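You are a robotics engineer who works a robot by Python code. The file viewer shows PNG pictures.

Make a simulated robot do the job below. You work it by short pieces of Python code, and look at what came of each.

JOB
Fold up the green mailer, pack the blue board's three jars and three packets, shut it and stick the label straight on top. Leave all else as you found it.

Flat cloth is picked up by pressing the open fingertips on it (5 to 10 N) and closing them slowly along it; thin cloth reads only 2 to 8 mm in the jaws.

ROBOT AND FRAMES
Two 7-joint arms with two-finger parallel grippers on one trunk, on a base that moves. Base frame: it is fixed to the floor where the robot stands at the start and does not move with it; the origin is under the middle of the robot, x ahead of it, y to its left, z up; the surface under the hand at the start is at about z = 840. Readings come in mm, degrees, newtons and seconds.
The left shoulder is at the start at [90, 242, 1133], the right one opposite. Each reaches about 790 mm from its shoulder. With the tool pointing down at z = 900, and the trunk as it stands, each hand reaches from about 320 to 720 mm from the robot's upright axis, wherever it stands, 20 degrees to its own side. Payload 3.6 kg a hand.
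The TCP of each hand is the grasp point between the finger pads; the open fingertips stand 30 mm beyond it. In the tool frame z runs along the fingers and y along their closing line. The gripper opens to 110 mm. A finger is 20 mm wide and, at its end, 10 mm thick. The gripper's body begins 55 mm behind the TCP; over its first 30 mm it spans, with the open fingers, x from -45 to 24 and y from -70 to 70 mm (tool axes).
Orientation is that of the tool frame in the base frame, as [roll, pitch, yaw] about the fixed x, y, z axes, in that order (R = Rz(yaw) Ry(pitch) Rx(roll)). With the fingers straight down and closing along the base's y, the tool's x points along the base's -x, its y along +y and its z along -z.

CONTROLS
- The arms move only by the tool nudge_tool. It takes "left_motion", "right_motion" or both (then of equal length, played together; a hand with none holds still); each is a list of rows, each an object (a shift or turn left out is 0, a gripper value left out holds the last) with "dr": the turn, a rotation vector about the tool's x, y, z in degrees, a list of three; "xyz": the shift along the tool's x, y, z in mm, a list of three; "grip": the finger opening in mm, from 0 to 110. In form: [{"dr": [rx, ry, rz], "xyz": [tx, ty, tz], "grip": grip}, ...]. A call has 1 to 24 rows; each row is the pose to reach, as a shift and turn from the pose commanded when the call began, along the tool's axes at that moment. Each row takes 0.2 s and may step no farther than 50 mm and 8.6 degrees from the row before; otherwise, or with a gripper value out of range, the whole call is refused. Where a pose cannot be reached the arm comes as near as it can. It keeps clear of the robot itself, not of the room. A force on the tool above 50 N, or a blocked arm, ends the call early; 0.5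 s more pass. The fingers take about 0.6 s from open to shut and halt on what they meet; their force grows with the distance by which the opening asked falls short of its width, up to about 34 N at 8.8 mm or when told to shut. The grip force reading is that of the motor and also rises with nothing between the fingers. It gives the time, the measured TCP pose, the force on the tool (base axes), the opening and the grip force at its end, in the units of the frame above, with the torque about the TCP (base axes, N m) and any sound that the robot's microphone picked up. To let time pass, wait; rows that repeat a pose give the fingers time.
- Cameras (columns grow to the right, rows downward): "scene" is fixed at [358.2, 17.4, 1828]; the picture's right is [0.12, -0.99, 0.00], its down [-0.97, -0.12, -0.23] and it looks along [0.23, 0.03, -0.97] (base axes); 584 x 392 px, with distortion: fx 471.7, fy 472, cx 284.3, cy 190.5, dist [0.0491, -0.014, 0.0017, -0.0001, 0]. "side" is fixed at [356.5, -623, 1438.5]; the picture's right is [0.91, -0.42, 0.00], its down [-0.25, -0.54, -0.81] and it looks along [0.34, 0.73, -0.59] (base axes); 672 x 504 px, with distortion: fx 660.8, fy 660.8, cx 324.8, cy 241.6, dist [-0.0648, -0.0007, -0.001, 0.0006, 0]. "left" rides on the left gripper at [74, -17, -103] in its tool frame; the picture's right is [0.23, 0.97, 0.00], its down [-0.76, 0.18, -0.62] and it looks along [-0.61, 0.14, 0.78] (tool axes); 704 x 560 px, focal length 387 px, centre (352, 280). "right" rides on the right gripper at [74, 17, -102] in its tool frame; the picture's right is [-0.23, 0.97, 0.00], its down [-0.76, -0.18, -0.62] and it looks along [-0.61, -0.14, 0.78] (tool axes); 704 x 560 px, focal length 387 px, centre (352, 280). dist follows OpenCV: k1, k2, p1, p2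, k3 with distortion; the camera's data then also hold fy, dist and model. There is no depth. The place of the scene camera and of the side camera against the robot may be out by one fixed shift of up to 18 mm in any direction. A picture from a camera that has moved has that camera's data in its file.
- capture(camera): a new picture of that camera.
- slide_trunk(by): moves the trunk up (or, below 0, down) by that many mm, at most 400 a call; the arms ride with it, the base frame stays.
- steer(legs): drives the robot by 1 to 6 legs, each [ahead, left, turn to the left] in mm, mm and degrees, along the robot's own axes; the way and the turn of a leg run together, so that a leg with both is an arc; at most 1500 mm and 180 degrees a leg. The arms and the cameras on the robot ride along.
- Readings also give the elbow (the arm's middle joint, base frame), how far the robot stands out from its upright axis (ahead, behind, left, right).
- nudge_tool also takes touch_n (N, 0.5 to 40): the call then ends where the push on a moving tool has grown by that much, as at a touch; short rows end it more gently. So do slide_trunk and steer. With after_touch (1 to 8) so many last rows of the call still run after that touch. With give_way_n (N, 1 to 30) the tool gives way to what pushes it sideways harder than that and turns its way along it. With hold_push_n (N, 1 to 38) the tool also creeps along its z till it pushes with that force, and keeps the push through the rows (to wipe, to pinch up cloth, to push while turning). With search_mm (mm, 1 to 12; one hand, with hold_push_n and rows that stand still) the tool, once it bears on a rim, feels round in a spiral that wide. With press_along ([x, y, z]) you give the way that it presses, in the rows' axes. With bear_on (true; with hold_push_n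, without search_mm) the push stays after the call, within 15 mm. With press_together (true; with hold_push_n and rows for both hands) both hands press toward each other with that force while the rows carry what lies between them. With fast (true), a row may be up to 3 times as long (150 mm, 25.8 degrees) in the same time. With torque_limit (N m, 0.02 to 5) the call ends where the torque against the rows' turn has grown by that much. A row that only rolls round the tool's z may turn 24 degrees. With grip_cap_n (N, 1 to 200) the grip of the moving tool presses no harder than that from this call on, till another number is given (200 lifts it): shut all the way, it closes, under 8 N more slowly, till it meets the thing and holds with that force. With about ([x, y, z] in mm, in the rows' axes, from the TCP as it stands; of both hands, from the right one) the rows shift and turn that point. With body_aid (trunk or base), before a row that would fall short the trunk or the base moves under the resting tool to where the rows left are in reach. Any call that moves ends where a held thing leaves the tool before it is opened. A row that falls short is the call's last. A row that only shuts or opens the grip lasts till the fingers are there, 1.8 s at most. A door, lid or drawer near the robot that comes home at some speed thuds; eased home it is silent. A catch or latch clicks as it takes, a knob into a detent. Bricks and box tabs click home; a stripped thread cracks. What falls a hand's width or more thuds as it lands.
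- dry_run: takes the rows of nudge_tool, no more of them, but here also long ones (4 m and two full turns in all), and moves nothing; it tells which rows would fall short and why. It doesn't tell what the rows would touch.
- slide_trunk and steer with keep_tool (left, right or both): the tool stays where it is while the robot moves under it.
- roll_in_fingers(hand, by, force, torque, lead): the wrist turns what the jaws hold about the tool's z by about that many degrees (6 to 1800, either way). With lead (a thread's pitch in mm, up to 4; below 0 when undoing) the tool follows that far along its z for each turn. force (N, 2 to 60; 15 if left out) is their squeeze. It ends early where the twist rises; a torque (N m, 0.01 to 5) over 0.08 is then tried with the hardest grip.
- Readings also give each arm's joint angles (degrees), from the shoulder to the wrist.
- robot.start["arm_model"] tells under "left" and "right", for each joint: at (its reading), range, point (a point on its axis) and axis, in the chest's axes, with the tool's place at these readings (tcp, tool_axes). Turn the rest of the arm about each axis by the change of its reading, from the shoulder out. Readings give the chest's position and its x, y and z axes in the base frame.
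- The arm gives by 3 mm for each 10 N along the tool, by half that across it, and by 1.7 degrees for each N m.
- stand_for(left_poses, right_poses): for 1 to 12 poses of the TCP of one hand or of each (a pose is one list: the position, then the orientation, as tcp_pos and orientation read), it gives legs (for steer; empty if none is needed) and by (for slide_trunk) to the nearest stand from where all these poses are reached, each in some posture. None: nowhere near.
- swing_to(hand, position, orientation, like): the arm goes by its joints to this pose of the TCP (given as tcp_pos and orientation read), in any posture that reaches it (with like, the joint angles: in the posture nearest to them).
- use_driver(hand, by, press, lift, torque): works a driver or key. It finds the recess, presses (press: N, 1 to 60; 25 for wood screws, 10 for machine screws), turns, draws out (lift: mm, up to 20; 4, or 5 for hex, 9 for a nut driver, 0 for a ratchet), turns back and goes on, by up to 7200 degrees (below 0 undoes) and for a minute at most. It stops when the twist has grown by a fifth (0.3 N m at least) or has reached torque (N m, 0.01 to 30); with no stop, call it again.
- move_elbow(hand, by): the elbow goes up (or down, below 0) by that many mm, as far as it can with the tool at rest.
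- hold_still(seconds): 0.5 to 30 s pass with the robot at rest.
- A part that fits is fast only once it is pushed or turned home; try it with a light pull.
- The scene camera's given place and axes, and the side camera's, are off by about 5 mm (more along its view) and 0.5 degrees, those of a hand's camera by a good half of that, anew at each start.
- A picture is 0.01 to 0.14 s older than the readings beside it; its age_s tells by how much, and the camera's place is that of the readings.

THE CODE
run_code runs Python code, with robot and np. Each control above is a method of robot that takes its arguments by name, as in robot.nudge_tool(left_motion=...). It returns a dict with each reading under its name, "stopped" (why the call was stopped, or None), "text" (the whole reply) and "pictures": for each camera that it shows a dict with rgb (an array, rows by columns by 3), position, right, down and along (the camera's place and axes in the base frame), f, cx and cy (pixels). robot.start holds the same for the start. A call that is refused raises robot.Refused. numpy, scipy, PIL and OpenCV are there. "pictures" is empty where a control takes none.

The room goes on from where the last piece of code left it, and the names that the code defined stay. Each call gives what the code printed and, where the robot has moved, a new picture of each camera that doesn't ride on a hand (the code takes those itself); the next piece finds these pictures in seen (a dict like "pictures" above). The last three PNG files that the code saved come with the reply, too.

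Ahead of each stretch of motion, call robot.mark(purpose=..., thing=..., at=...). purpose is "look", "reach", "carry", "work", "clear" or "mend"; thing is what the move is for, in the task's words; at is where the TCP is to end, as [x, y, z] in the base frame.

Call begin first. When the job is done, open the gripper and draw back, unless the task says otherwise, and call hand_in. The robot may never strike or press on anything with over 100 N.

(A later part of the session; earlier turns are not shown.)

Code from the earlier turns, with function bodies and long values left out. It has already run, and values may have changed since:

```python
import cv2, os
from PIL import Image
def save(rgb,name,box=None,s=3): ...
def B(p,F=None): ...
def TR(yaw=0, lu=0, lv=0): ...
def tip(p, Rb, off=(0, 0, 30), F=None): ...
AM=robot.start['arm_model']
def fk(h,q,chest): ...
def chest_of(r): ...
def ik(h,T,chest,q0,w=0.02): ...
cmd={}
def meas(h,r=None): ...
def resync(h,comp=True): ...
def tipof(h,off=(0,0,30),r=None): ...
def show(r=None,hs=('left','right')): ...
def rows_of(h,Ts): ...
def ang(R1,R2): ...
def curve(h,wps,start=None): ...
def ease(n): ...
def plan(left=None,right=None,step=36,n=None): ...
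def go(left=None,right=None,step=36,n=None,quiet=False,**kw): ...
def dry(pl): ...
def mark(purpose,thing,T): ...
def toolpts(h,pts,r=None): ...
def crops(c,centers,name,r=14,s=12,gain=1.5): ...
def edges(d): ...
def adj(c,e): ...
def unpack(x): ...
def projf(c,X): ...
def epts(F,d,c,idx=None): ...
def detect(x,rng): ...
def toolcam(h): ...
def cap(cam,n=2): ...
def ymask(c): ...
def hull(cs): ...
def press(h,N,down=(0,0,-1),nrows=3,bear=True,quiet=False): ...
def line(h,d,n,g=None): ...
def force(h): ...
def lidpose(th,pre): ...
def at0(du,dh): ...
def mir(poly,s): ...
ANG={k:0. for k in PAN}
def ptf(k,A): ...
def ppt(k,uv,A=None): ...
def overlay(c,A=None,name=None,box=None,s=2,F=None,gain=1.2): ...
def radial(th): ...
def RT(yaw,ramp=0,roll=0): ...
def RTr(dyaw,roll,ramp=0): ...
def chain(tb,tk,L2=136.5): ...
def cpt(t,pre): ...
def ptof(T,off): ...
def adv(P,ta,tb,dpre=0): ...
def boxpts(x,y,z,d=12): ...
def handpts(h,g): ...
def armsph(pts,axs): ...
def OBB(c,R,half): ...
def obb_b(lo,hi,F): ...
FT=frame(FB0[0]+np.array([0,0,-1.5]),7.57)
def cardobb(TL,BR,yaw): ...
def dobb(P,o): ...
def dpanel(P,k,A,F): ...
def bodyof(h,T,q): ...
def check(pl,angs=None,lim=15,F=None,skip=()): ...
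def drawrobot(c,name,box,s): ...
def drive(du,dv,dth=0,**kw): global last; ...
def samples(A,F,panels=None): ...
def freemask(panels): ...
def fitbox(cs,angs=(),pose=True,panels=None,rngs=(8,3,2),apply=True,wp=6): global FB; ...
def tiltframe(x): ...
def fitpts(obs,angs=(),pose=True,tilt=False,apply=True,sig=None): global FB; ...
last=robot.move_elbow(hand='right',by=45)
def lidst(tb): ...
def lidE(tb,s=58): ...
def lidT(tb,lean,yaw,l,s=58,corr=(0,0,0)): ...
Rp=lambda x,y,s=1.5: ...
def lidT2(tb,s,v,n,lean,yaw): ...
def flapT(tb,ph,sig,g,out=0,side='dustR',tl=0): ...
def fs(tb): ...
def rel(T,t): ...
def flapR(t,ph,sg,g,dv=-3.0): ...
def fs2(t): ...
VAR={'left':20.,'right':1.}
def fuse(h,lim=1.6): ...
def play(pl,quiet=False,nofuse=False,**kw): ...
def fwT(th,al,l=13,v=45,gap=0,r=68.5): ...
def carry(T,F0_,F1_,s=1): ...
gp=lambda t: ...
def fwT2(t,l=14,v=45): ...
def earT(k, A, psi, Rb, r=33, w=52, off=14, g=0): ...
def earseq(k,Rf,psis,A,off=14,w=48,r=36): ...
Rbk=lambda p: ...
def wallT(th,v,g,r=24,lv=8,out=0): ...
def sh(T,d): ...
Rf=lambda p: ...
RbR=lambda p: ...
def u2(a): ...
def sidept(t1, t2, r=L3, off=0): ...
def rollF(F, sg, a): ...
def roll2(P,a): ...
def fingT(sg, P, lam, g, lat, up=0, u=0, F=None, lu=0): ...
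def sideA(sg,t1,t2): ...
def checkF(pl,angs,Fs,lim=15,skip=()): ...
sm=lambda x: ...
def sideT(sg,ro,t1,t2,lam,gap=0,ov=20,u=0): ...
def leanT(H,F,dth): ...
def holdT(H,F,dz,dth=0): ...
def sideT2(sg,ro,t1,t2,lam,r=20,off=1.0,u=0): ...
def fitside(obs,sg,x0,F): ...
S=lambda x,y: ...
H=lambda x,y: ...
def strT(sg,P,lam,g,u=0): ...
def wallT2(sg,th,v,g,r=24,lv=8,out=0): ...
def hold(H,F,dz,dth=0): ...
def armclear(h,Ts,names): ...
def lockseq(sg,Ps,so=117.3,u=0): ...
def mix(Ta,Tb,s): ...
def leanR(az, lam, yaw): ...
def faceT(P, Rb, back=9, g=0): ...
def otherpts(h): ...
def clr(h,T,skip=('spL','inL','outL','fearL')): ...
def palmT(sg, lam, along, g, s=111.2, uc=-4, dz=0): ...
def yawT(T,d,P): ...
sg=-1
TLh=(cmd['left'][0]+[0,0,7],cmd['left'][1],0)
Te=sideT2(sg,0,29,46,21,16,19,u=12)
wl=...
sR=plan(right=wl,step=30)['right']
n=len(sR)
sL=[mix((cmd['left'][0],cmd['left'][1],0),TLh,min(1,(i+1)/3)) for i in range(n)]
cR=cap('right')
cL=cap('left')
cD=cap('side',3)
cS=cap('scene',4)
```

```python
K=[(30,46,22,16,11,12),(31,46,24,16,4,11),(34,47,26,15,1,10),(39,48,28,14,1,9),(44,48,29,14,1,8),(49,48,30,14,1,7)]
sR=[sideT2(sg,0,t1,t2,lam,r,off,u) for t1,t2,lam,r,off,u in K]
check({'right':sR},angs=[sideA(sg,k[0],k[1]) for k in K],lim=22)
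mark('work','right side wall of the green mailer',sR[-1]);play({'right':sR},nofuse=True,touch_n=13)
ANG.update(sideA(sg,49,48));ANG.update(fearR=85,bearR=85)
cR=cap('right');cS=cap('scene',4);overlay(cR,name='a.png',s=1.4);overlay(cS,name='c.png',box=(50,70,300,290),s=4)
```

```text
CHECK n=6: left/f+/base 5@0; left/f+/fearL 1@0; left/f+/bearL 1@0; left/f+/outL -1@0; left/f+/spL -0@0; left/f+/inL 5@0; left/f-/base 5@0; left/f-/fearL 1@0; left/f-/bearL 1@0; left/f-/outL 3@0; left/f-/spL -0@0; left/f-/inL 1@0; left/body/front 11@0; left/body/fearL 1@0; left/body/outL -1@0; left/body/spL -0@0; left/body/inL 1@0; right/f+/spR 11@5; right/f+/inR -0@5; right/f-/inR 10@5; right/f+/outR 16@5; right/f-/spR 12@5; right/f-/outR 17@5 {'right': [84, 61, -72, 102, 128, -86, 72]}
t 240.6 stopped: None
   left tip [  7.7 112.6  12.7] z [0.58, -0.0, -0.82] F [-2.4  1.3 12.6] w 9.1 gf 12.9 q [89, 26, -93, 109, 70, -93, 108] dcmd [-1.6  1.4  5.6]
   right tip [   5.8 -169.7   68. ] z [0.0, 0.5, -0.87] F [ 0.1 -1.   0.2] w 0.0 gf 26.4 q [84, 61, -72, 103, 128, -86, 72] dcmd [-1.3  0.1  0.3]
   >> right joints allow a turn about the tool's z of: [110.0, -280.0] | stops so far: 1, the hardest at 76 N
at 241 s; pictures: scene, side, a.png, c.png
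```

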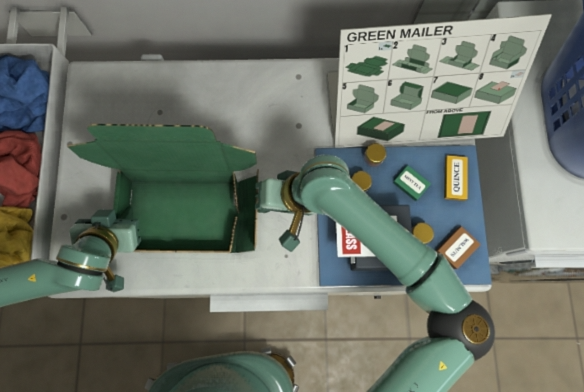

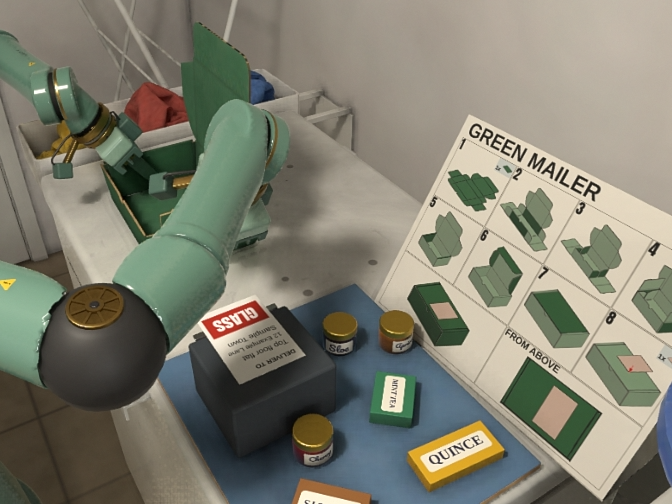

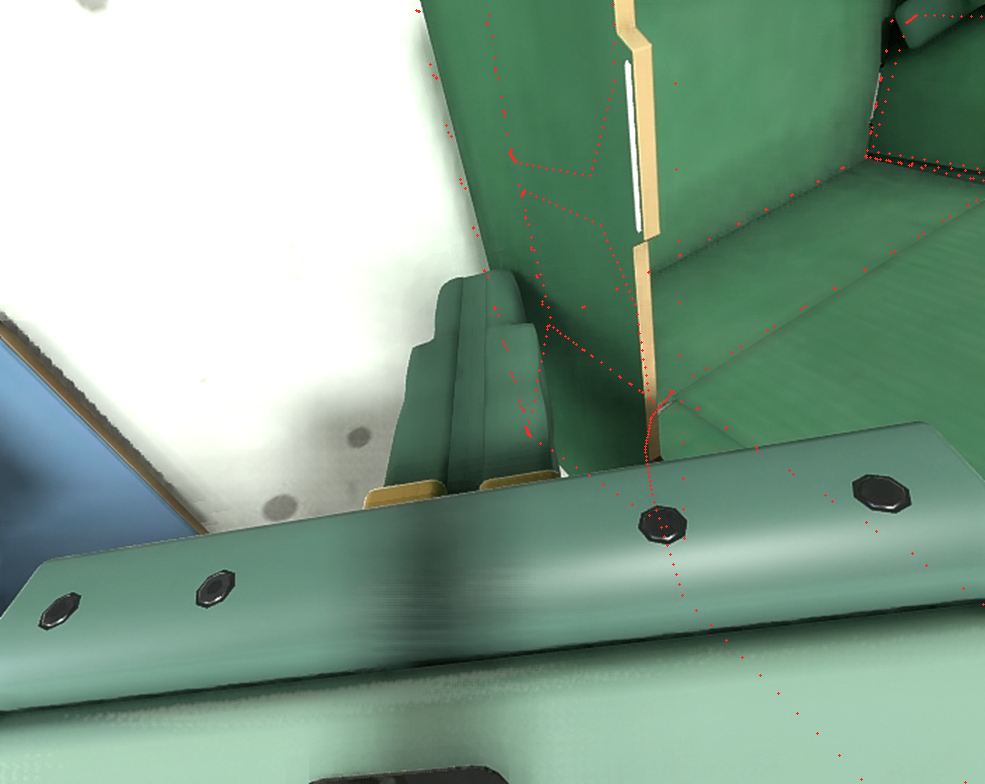

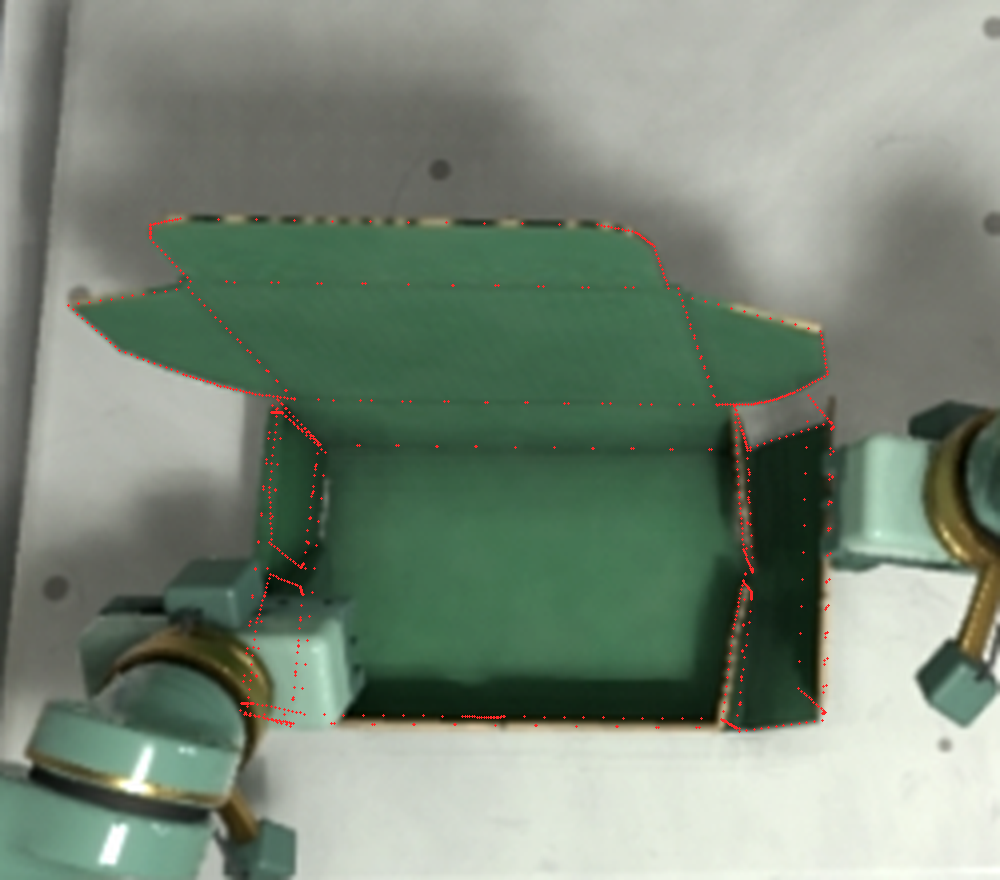

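```python
def fing2(sg,P,lam,g,lat,u,lu):
    xo=8*min(1,abs(lu)/12);return (*tip([u,sg*P[0],P[1]],TR(0,lu,sg*lam),off=(xo,-sg*lat,30)),g)
K=[(56,40,16,30,-3),(64,41,19,30,-7),(72,42,22,29,-11),(79,43,26,28,-14),(84,45,29,27,-17)]
sR=[fing2(sg,sidept(t1,t2,r,0.5),lam,0,10,7,lu) for t1,t2,r,lam,lu in K];tt=[k[:2] for k in K]
KK=[((103,97),28,16,-19),((94,99),29,34,-21),((85,98.5),30,50,-23),((78,96),31.5,62,-25),((73,92),32.5,66,-27),((68.5,86),33,66,-29),((65,80),32,65,-30.5),((63,73),30,63,-32),((62.5,65),26,60.5,-33),((63.5,57),21,57,-34),((66,50),16.5,52.8,-35)]
sR+=[fing2(sg,P,lam,g,g/2,8,lu) for P,lam,g,lu in KK];tt+=[(86,48),(87,54),(87,60),(86,67),(86,73),(86,80),(87,86),(88,92),(89,101),(89,111),(89,119)]
check({'right':sR},angs=[sideA(sg,*t) for t in tt],lim=14);dry({'right':sR})
mark('work','right inner wall of the green mailer',sR[-1]);play({'right':sR},nofuse=True)
ANG.update(sideA(sg,89,119));ANG.update(fearR=89,bearR=89)
cR=cap('right');cS=cap('scene',4);overlay(cR,name='a.png',s=1.4);overlay(cS,name='c.png',box=(50,70,300,290),s=4)
```

```text
CHECK n=16: left/f+/base 5@0; left/f+/fearL 1@0; left/f+/bearL 1@0; left/f+/outL -1@0; left/f+/spL -0@0; left/f+/inL 5@0; left/f-/base 5@0; left/f-/fearL 1@0; left/f-/bearL 1@0; left/f-/outL 3@0; left/f-/spL -0@0; left/f-/inL 1@0; left/body/front 11@0; left/body/fearL 1@0; left/body/outL -1@0; left/body/spL -0@0; left/body/inL 1@0; right/f+/spR 12@0; right/f+/inR -1@2; right/f-/spR 10@6; right/f-/inR 4@4; right/f-/outR 2@12; right/f-/bearR -0@15; right/f-/fearR 3@15 {'right': [80, 49, -78, 126, 69, -92, 120]}
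DRY: every row is in reach
t 244.3 stopped: None
   left tip [  8.3 112.3  13.4] z [0.58, 0.0, -0.82] F [-1.   2.5 13.5] w 9.1 gf 12.8 q [89, 26, -93, 109, 70, -93, 108] dcmd [-1.1  1.1  6.3]
   right tip [ 14.3 -92.9  46.9] z [0.58, 0.23, -0.78] F [-0.3 -3.3  5.8] w 53.3 gf 1.1 q [80, 49, -78, 126, 69, -92, 120] dcmd [-0.4 -0.3 -0.1]
   >> right joints allow a turn about the tool's z of: [60.0, -320.0] | stops so far: 1, the hardest at 76 N
at 244 s; pictures: scene, side, a.png, c.png
```

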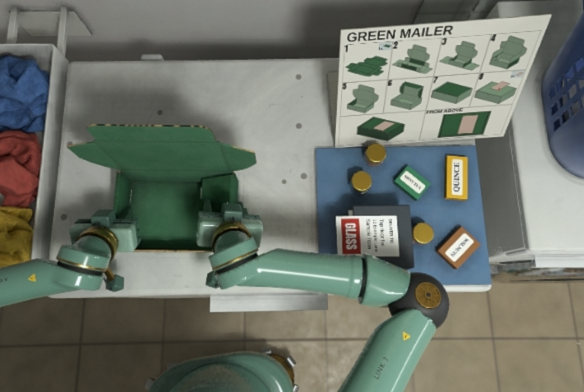

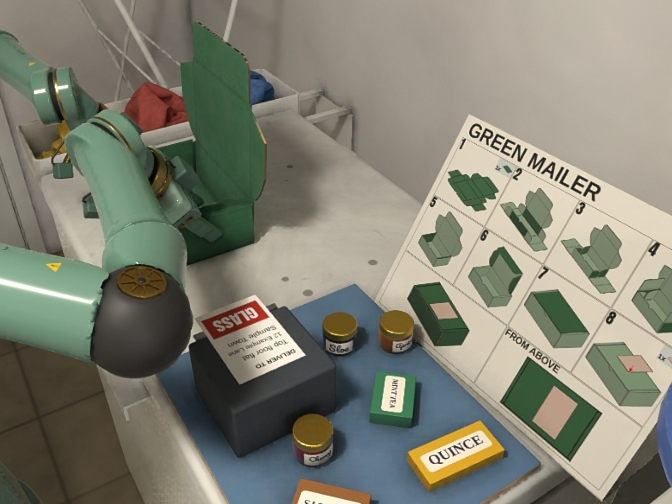

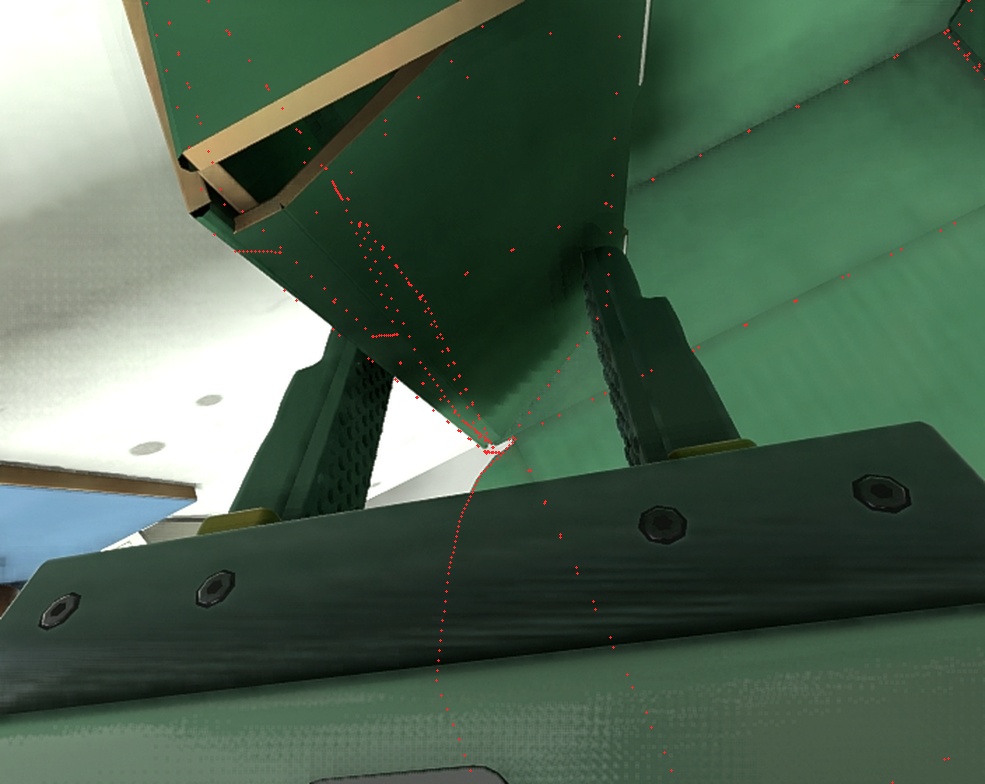

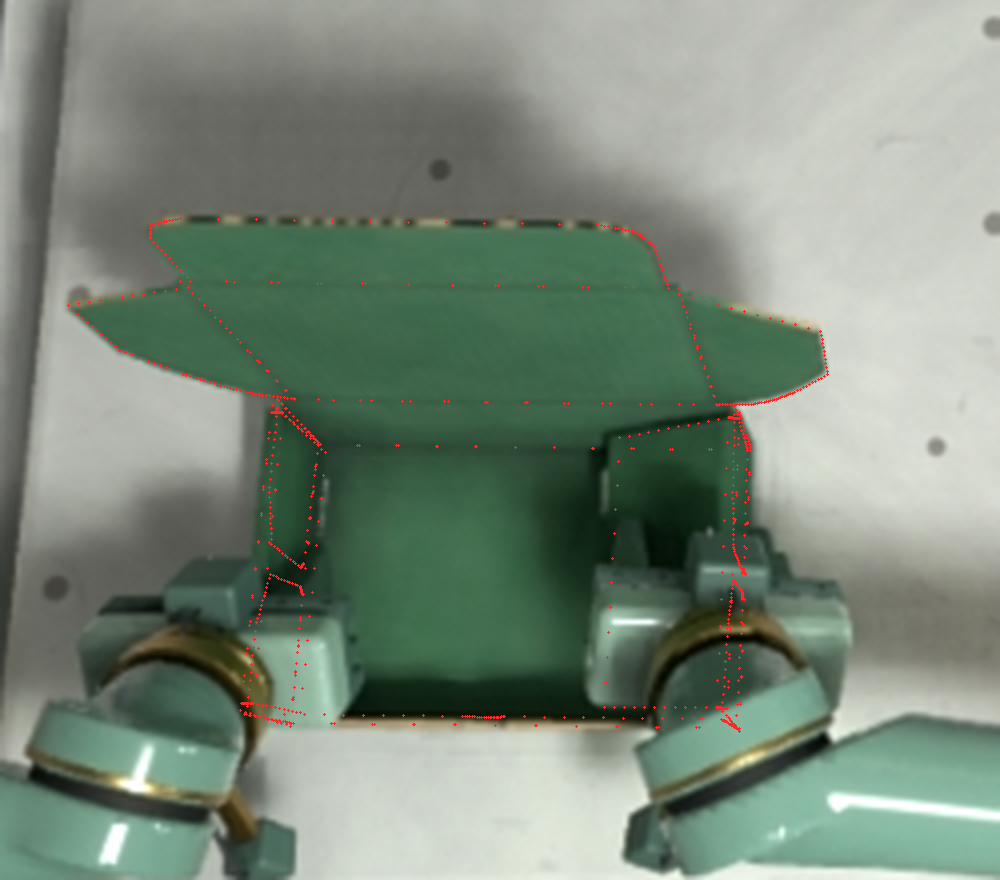

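```python
PS=[(70.5,43.5,12),(76,37.5,8),(82.5,32.5,4.5),(89,28.7,2),(95,26,0.8),(100.5,24.5,0),(104.5,23.8,0)]
sR=[fing2(sg,(s,h),lam,(115.5-s)/np.cos(np.radians(lam)),(115.5-s)/np.cos(np.radians(lam))/2,8,-36) for s,h,lam in PS]
check({'right':sR},angs=[sideA(sg,90,t) for t in (126,135,145,154,163,170,175)],lim=8)
mark('work','right inner wall of the green mailer, tabs into their slots',sR[-1]);play({'right':sR},nofuse=True)
ANG.update(sideA(sg,90,175))
cR=cap('right');cS=cap('scene',4);overlay(cR,name='a.png',s=1.4);overlay(cS,name='c.png',box=(50,70,300,290),s=4)
```

```text
CHECK n=7: left/f+/base 6@0; left/f+/fearL 0@0; left/f+/bearL 0@0; left/f+/outL -0@0; left/f+/spL -1@0; left/f+/inL 4@0; left/f-/base 6@0; left/f-/fearL 2@0; left/f-/bearL 2@0; left/f-/outL 3@0; left/f-/spL -1@0; left/f-/inL 1@0; left/body/fearL 1@0; left/body/outL -0@0; left/body/spL -0@0; left/body/inL 0@0; right/f+/inR -1@2; right/f-/fearR 2@5; right/f-/bearR 2@0; right/f-/outR 2@0; right/f-/spR 2@5; right/f-/inR 7@5; right/f+/spR 6@6 {'right': [84, 42, -85, 123, 75, -110, 124]}
t 245.9 stopped: None
   left tip [  7.7 115.1  12.5] z [0.58, 0.01, -0.82] F [ 1.8  3.8 12.6] w 9.1 gf 12.8 q [90, 26, -93, 109, 70, -93, 108] dcmd [-1.6  3.8  5.5]
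   right tip [  15.  -105.6   35.9] z [0.6, 0.02, -0.8] F [ 3.1  2.5 13.9] w 17.2 gf 25.0 q [85, 43, -86, 124, 74, -109, 125] dcmd [0.1 3.8 7.1]
   >> right joints allow a turn about the tool's z of: [50.0, -310.0] | stops so far: 1, the hardest at 76 N
at 246 s; pictures: scene, side, a.png, c.png
```

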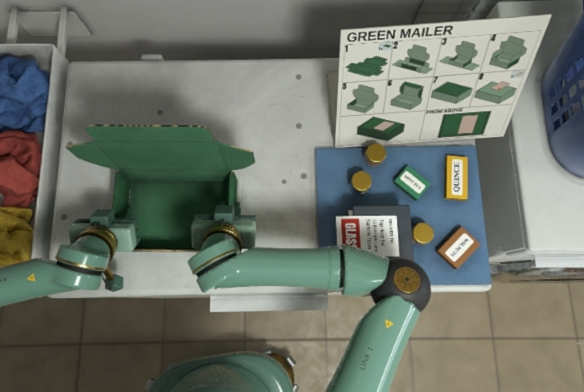

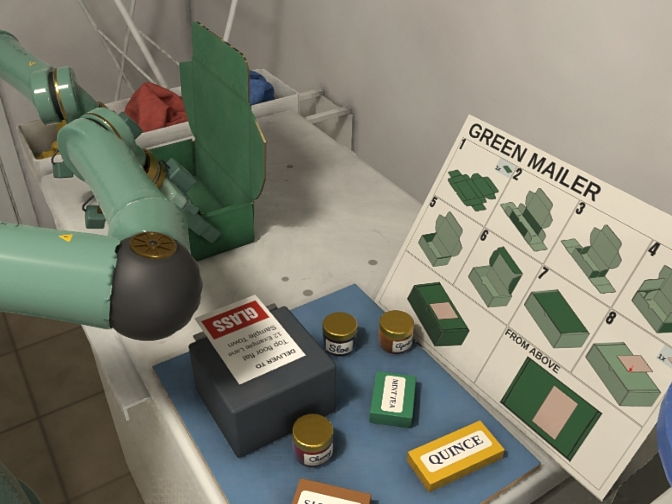

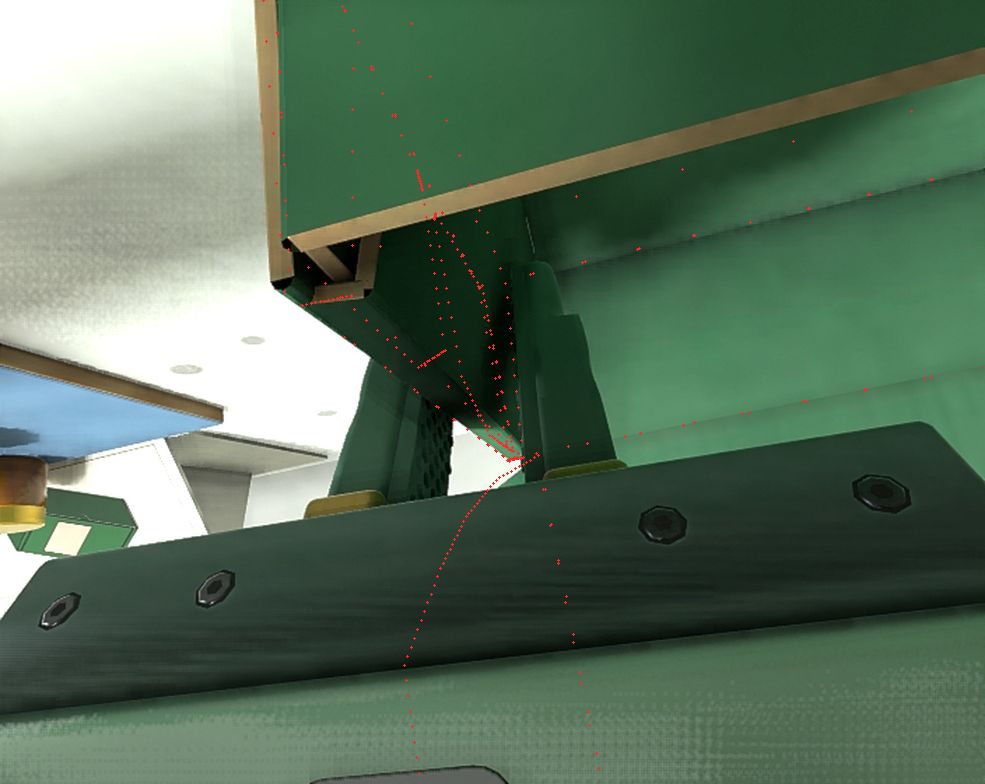

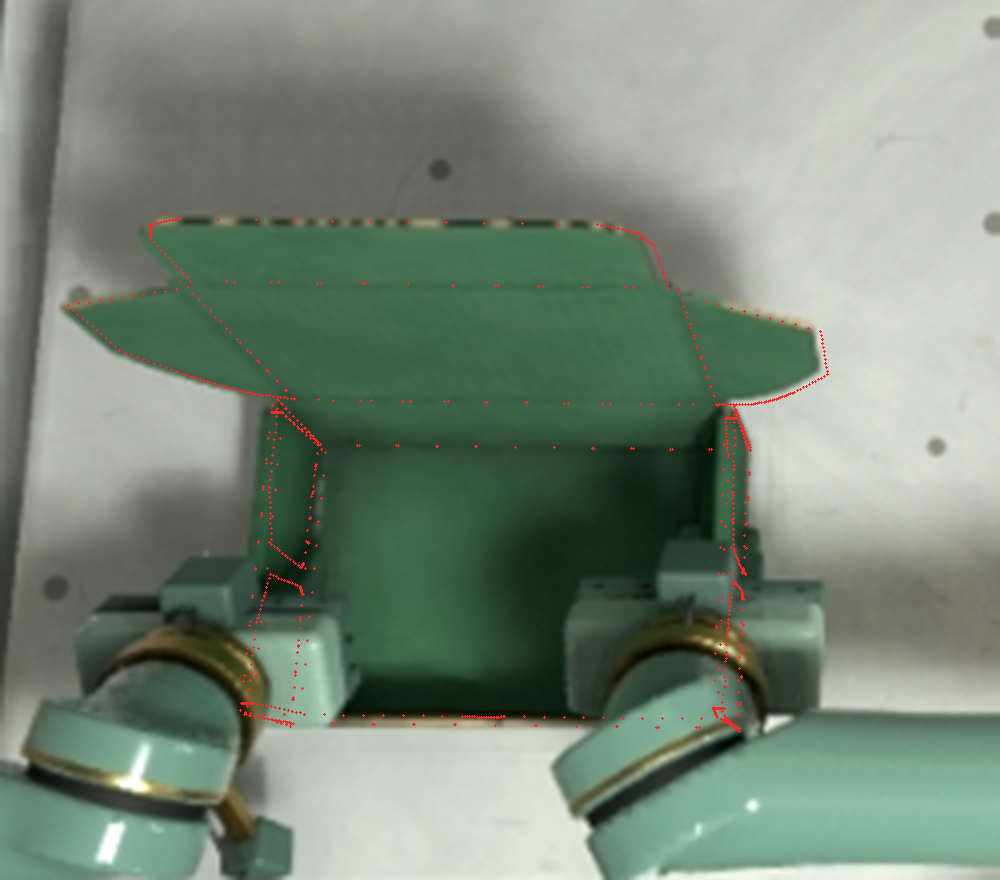

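```python
T=cmd['right']
sR=[(*sh(T,[0,1.5,4]),11),(*sh(T,[0,2,7.5]),7),(*sh(T,[0,1.5,8.5]),0),(*sh(T,[0,1,8.5]),0),(*sh(T,[0,1,8.5]),0)]
play({'right':sR},nofuse=True)
cR=cap('right');cS=cap('scene',4);save(np.clip(cR['rgb']*1.7,0,255).astype(np.uint8),'a.png',box=(170,110,420,350),s=4);overlay(cS,name='c.png',box=(50,70,300,290),s=4)
```

```text
t 247.4 stopped: None
   left tip [  7.8 114.9  12.4] z [0.58, 0.0, -0.82] F [ 0.1  6.3 12.4] w 9.1 gf 12.8 q [90, 26, -93, 109, 70, -93, 108] dcmd [-1.5  3.5  5.4]
   right tip [  14.2 -111.2   35.8] z [0.59, -0.0, -0.81] F [ 0.3 -6.8  0.1] w 8.6 gf 24.4 q [86, 43, -86, 124, 77, -111, 126] dcmd [-0.4 -2.1 -1.3]
   >> right joints allow a turn about the tool's z of: [50.0, -300.0] | stops so far: 1, the hardest at 76 N
at 247 s; pictures: scene, side, a.png, c.png
```

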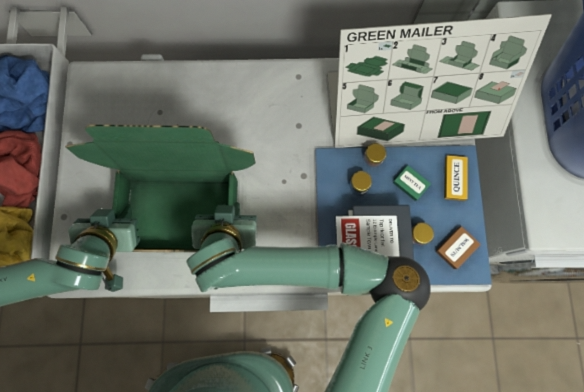

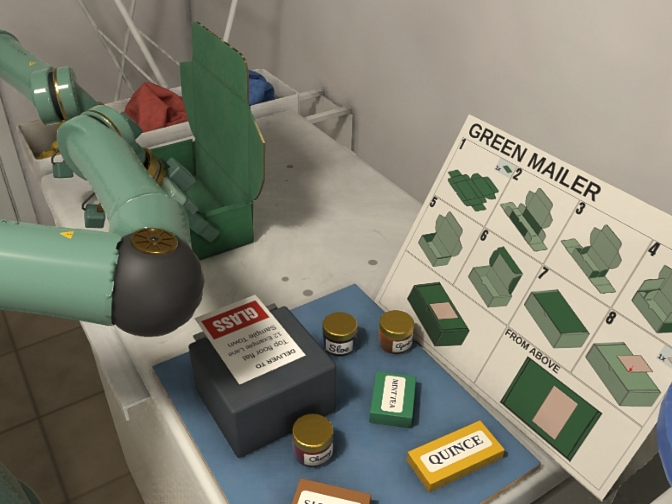

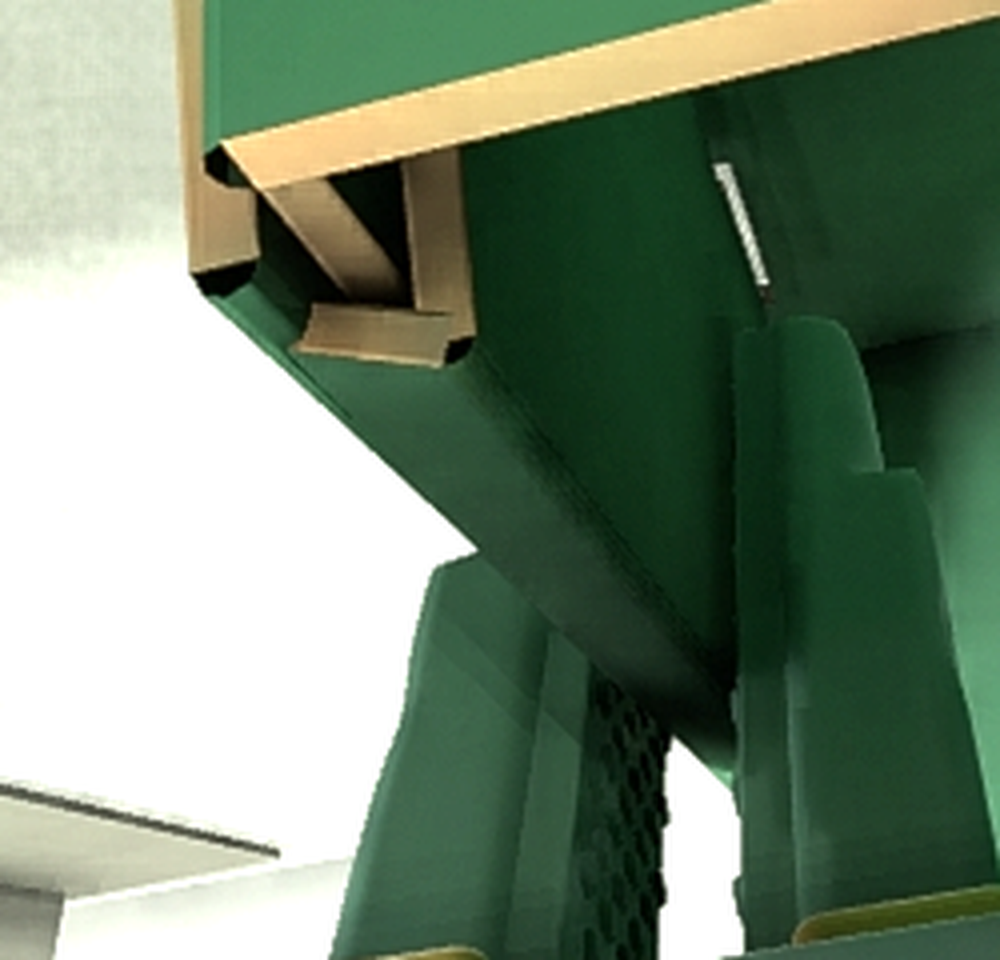

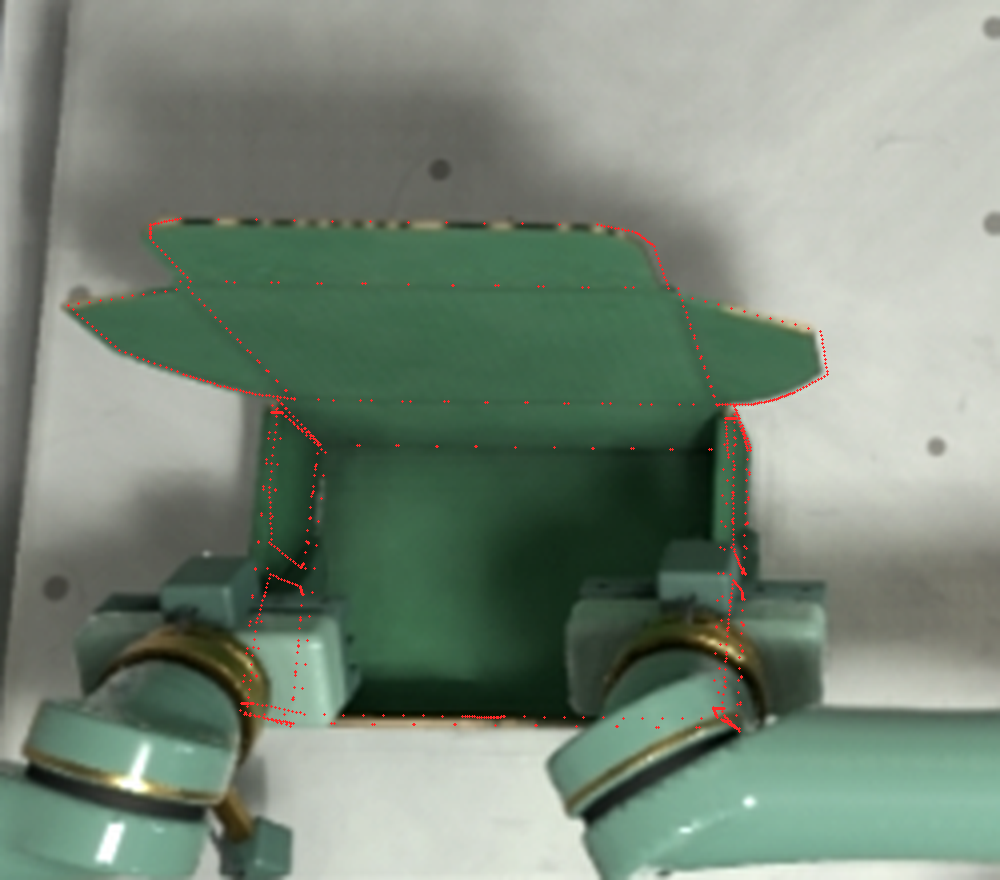

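```python
T=sh(cmd['right'],[0,-2.3,0])
sR=[(*sh(T,[0,0,-z]),6) for z in (0,3,8,13,18,22,26,29,32,34,35,35,35)]
mark('work','right side wall of the green mailer, its top pressed down',sR[-1]);play({'right':sR},nofuse=True,touch_n=35)
cR=cap('right');cS=cap('scene',4);save(np.clip(cR['rgb']*1.7,0,255).astype(np.uint8),'a.png',box=(170,160,420,400),s=4);overlay(cS,name='c.png',box=(50,70,300,290),s=4)
```

```text
t 250.1 stopped: None
   left tip [  7.6 115.   12.4] z [0.58, 0.0, -0.82] F [ 2.1  4.3 11.8] w 9.1 gf 12.7 q [90, 26, -93, 109, 70, -93, 108] dcmd [-1.7  3.7  5.4]
   right tip [  14.3 -110.8   13.5] z [0.58, -0.0, -0.81] F [ 1.7 -3.6 29.1] w 9.5 gf 11.9 q [83, 42, -87, 122, 72, -108, 124] dcmd [-0.1  0.6 11.5]
   >> right joints allow a turn about the tool's z of: [50.0, -320.0] | heard: click, click | stops so far: 1, the hardest at 76 N
at 250 s; pictures: scene, side, a.png, c.png
```

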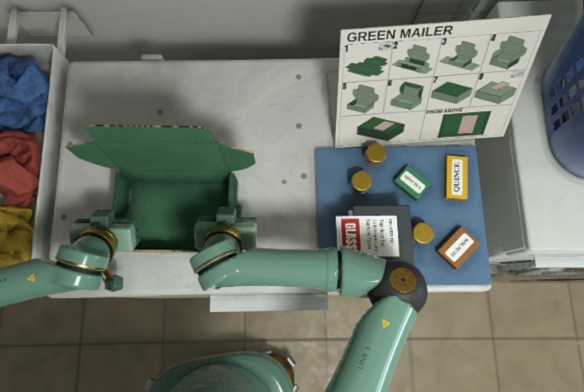

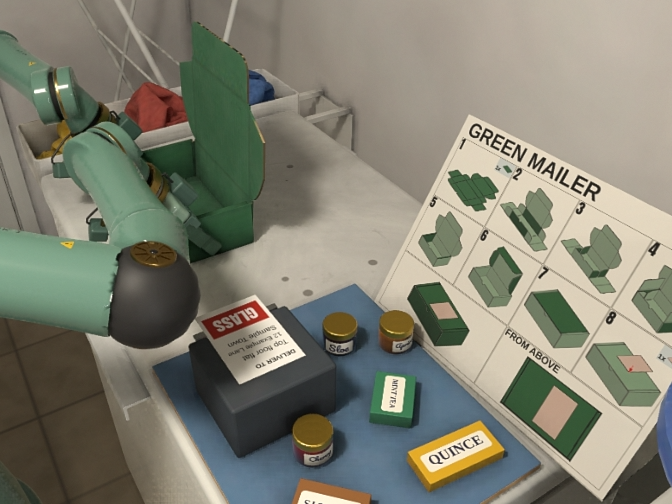

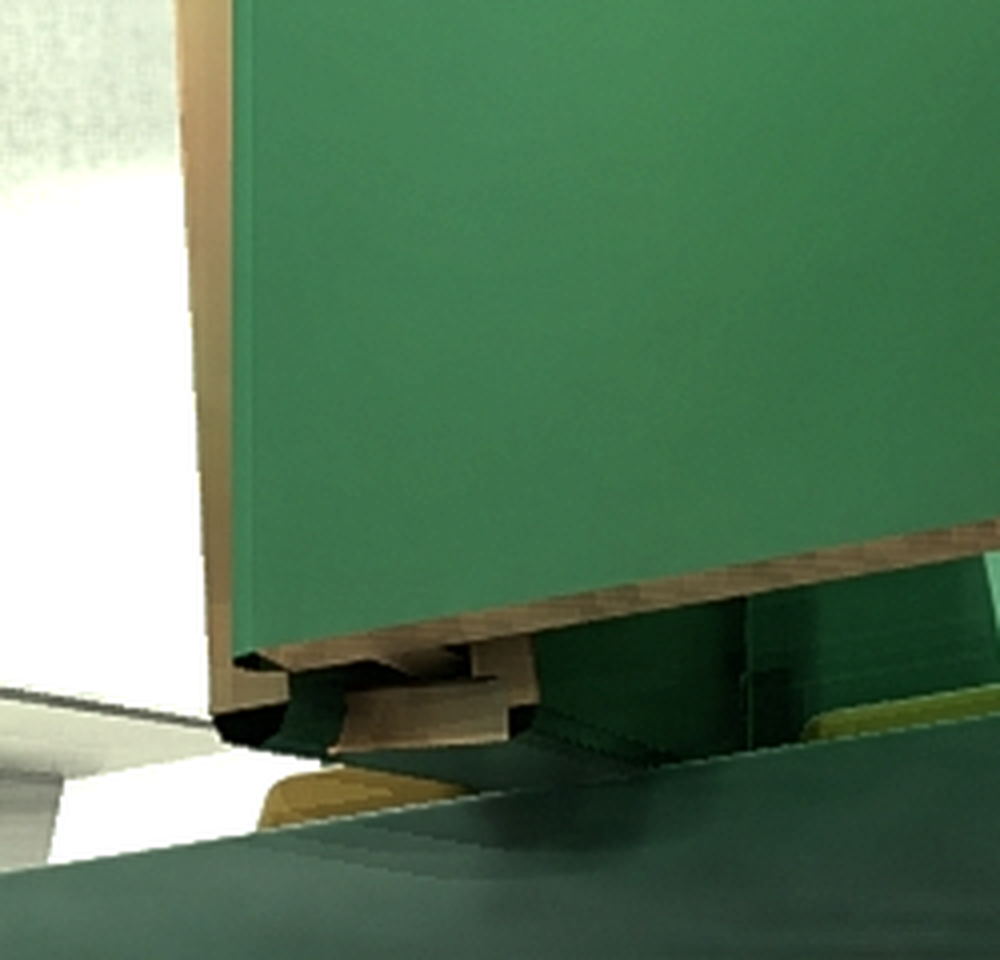

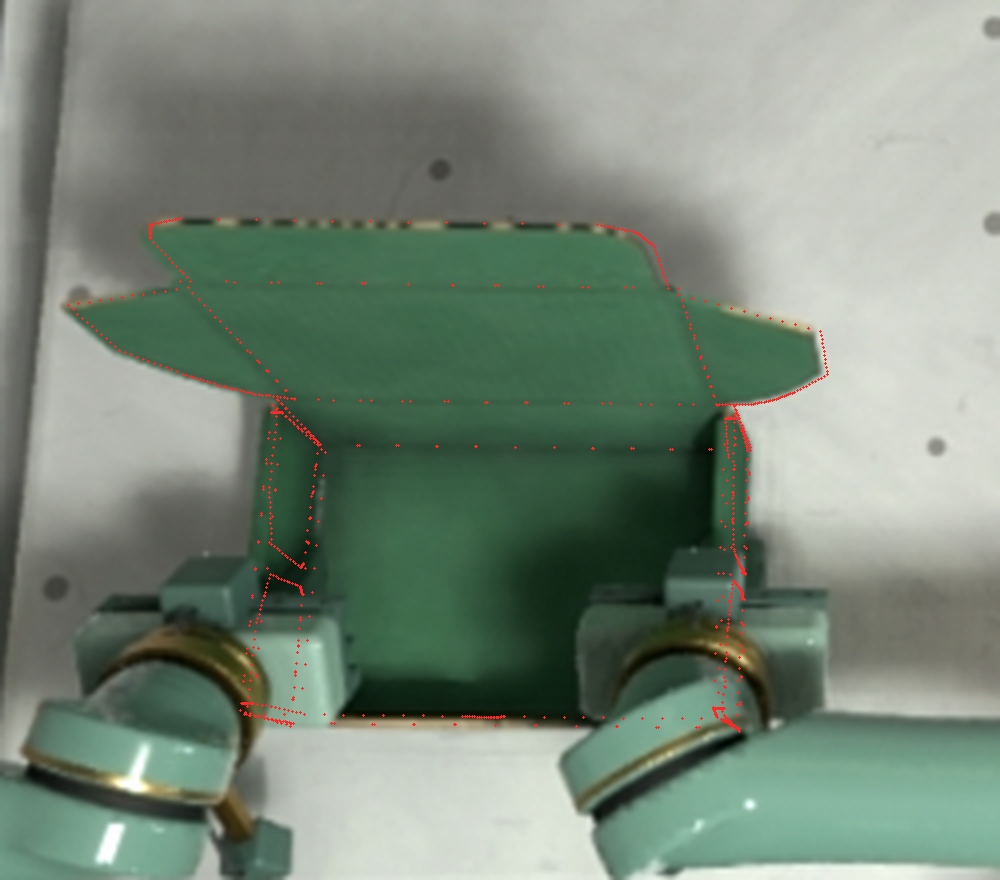

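```python
ANG.update(sideA(-1,90,180));ANG.update(fearR=90,bearR=90)
cD=cap('side',3);fitbox([cS,cD],angs=('lid','back','dustR','dustL'),panels=['back','lid','tuck','dustL','dustR'],rngs=(6,3,2))
print({h:AM[h]['range'] for h in AM});print({h:B(fk(h,last[h+'_joint angles'],chest_of(last))[2][1],FT) for h in ('left','right')})
def dustT(sg,al,ps,sig,cam,g,out=0,r0=98,w0=30,F=None):
    # pinch on a dust flap: lid tilted forward by al from upright, flap folded by ps, hand direction sig from the flap's outward direction toward the lid's top
    k='dustL' if sg>0 else 'dustR';A=dict(ANG);A.update({'lid':90+al-ANG['back'],k:ps});R,t=ptf(k,A)
    wv=np.array([0,sg,0.]);rr=np.array([1.,0,0]);c,s=u2(sig);d=c*wv+s*rr;x=cam*(-s*wv+c*rr);z=-d
    Rb=R@np.stack([x,np.cross(z,x),z],1);P=R@(np.array([142+r0,sg*(104+w0),0])+out*d)+t
    return (*tip(P,Rb,F=F),g)
def ikpath(h,Ts,q0):
    q=q0;qs=[];es=[]
    for T in Ts:
        q,e=ik(h,T,chest_of(last),q,w=0.15);qs.append(q);es.append(e)
    return np.array(qs),np.array(es)
seq=[(-4,p) for p in (0,0,20,45,70,93)]+[(a,93) for a in (10,25,38,48)]
rng=np.random.default_rng(0)
for bx,by,yaw in ((3,4,-1.7),(10,10,7)):
  F=tiltframe([bx,by,yaw,0,0])
  for h,sg in (('left',1),('right',-1)):
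    for sig in (45,60,75):
      for cam in (1,-1):
        Ts=[dustT(sg,a,p,sig,cam,20,F=F) for a,p in seq];best=None
        for q7 in (-120,0,120):
            q0=np.array([85,45,-70,95,115,-100,q7]);qs,es=ikpath(h,Ts,q0);sc=es[1:].max()
            if best is None or sc<best[0]: best=(sc,qs)
        print(bx,yaw,h,sig,cam,round(best[0],1),best[1][[1,5,-1]].round().astype(int).tolist())
```

```text
fit [64, 68] d [-1.1  2.5  0.2] centre [2.5 3.7] yaw -1.48 {'lid': np.float64(2.3), 'back': np.float64(84.0), 'dustR': np.float64(7.0), 'dustL': np.float64(0.1)} rms 0.63
{'left': [[-66.0, 170.0], [-23.0, 147.0], [-147.0, 147.0], [2.0, 144.0], [-164.0, 164.0], [-164.0, 164.0], [-172.0, 172.0]], 'right': [[-66.0, 170.0], [-23.0, 147.0], [-147.0, 147.0], [2.0, 144.0], [-164.0, 164.0], [-164.0, 164.0], [-172.0, 172.0]]}
{'left': array([-479.8,  244.1,  280.8]), 'right': array([-417.3, -235.3,  281. ])}
3 -1.7 left 45 1 29.7 [[81, -3, -1, 52, 123, -162, -170], [58, -19, -20, 101, 44, -144, -111], [38, 22, -64, 122, -25, -82, -86]]
3 -1.7 left 45 -1 0.8 [[93, 6, -37, 32, 131, -127, -27], [80, 12, -54, 101, 80, -130, 101], [65, 28, -92, 122, -6, -106, 124]]
3 -1.7 left 60 1 25.3 [[86, -2, -14, 49, 121, -162, -170], [79, 1, -40, 87, 97, -154, -73], [60, 26, -77, 128, 14, -107, -70]]
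3 -1.7 left 60 -1 0.7 [[98, 2, -44, 29, 126, -131, -23], [98, 14, -69, 87, 103, -120, 100], [78, 28, -93, 128, 24, -114, 129]]
3 -1.7 left 75 1 22.8 [[92, -3, -27, 45, 120, -162, -170], [95, 4, -56, 68, 116, -143, -77], [69, 25, -73, 128, 43, -117, -67]]
3 -1.7 left 75 -1 0.8 [[106, -3, -65, 22, 131, -130, -25], [114, 10, -91, 68, 127, -108, 87], [98, 27, -101, 128, 52, -109, 137]]
3 -1.7 right 45 1 1.4 [[70, 23, -10, 74, 135, -147, -170], [75, 27, -47, 116, 99, -156, -50], [67, 36, -98, 132, 13, -141, -33]]
3 -1.7 right 45 -1 0.8 [[86, 44, -54, 74, 143, -103, -18], [100, 38, -78, 116, 94, -122, 126], [78, 34, -109, 132, 31, -155, 167]]
3 -1.7 right 60 1 0.5 [[81, 29, -32, 72, 136, -142, -170], [94, 33, -64, 104, 113, -136, -56], [76, 37, -95, 138, 43, -147, -25]]
3 -1.7 right 60 -1 0.5 [[95, 40, -64, 72, 141, -113, -9], [112, 37, -89, 104, 111, -111, 115], [88, 35, -107, 138, 54, -152, 170]]
3 -1.7 right 75 1 0.3 [[94, 31, -56, 69, 139, -138, -170], [109, 32, -82, 90, 128, -122, -69], [93, 38, -99, 139, 68, -138, -21]]
3 -1.7 right 75 -1 0.3 [[90, 28, -46, 69, 140, -149, 17], [104, 31, -74, 90, 128, -130, 115], [85, 38, -91, 139, 66, -141, 155]]
10 7 left 45 1 2.6 [[78, -3, 4, 57, 119, -162, -170], [57, -19, -21, 102, 42, -149, -101], [46, 20, -74, 120, -18, -104, -72]]
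10 7 left 45 -1 0.7 [[91, 22, -56, 56, 139, -107, -22], [99, 19, -78, 102, 89, -117, 118], [82, 19, -109, 120, 26, -141, 157]]
10 7 left 60 1 0.6 [[85, 0, -12, 52, 118, -159, -170], [84, 7, -50, 89, 104, -151, -60], [71, 22, -88, 126, 30, -131, -45]]
10 7 left 60 -1 0.5 [[91, 12, -43, 52, 127, -130, -6], [99, 15, -71, 89, 105, -125, 113], [82, 21, -99, 126, 41, -136, 149]]
10 7 left 75 1 0.5 [[92, 0, -30, 45, 120, -157, -170], [98, 8, -64, 71, 120, -138, -69], [79, 22, -84, 127, 57, -134, -42]]
10 7 left 75 -1 0.4 [[97, 6, -49, 45, 126, -140, 0], [106, 11, -77, 71, 123, -124, 104], [91, 22, -95, 127, 62, -129, 147]]
10 7 right 45 1 7.8 [[78, 15, -5, 57, 137, -162, -170], [56, -6, -13, 112, 64, -162, -95], [35, 37, -60, 131, -22, -89, -77]]
10 7 right 45 -1 0.7 [[91, 32, -54, 53, 147, -117, -25], [94, 37, -71, 112, 88, -115, 109], [72, 42, -101, 131, 2, -119, 139]]
10 7 right 60 1 2.3 [[85, 16, -20, 55, 136, -162, -170], [83, 25, -48, 99, 109, -146, -67], [58, 43, -75, 137, 16, -111, -63]]
10 7 right 60 -1 0.5 [[88, 22, -36, 53, 135, -143, -5], [91, 30, -60, 99, 107, -131, 108], [67, 44, -84, 137, 20, -115, 125]]
10 7 right 75 1 0.4 [[92, 16, -37, 52, 136, -161, -170], [98, 26, -65, 83, 125, -136, -74], [70, 43, -74, 138, 47, -119, -58]]
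10 7 right 75 -1 0.3 [[93, 18, -43, 52, 135, -153, 4], [101, 27, -70, 83, 125, -131, 103], [75, 44, -79, 138, 48, -118, 125]]
at 250 s; pictures: none, as the robot has not moved
```

```python
cS=cap('scene',8);cD=cap('side',8)
def gridsave(c,name,box,s,step=10,gain=1.0):
    im=np.array(Image.fromarray(np.clip(c['rgb']*gain,0,255).astype(np.uint8)).crop(box).resize((int((box[2]-box[0])*s),int((box[3]-box[1])*s)),Image.BICUBIC))
    for x in range(-(-box[0]//step)*step,box[2],step):
        X=int((x-box[0])*s);cv2.line(im,(X,0),(X,6),(255,0,0),1);cv2.putText(im,str(x),(X+1,16),0,0.35,(255,0,0),1)
    for y in range(-(-box[1]//step)*step,box[3],step):
        Y=int((y-box[1])*s);cv2.line(im,(0,Y),(6,Y),(255,0,0),1);cv2.putText(im,str(y),(8,Y+4),0,0.35,(255,0,0),1)
    Image.fromarray(im).save(name)
gridsave(cS,'a.png',(330,135,495,280),7);gridsave(cD,'b.png',(270,295,520,504),5)
```

```text
at 250 s; pictures: a.png, b.png
```

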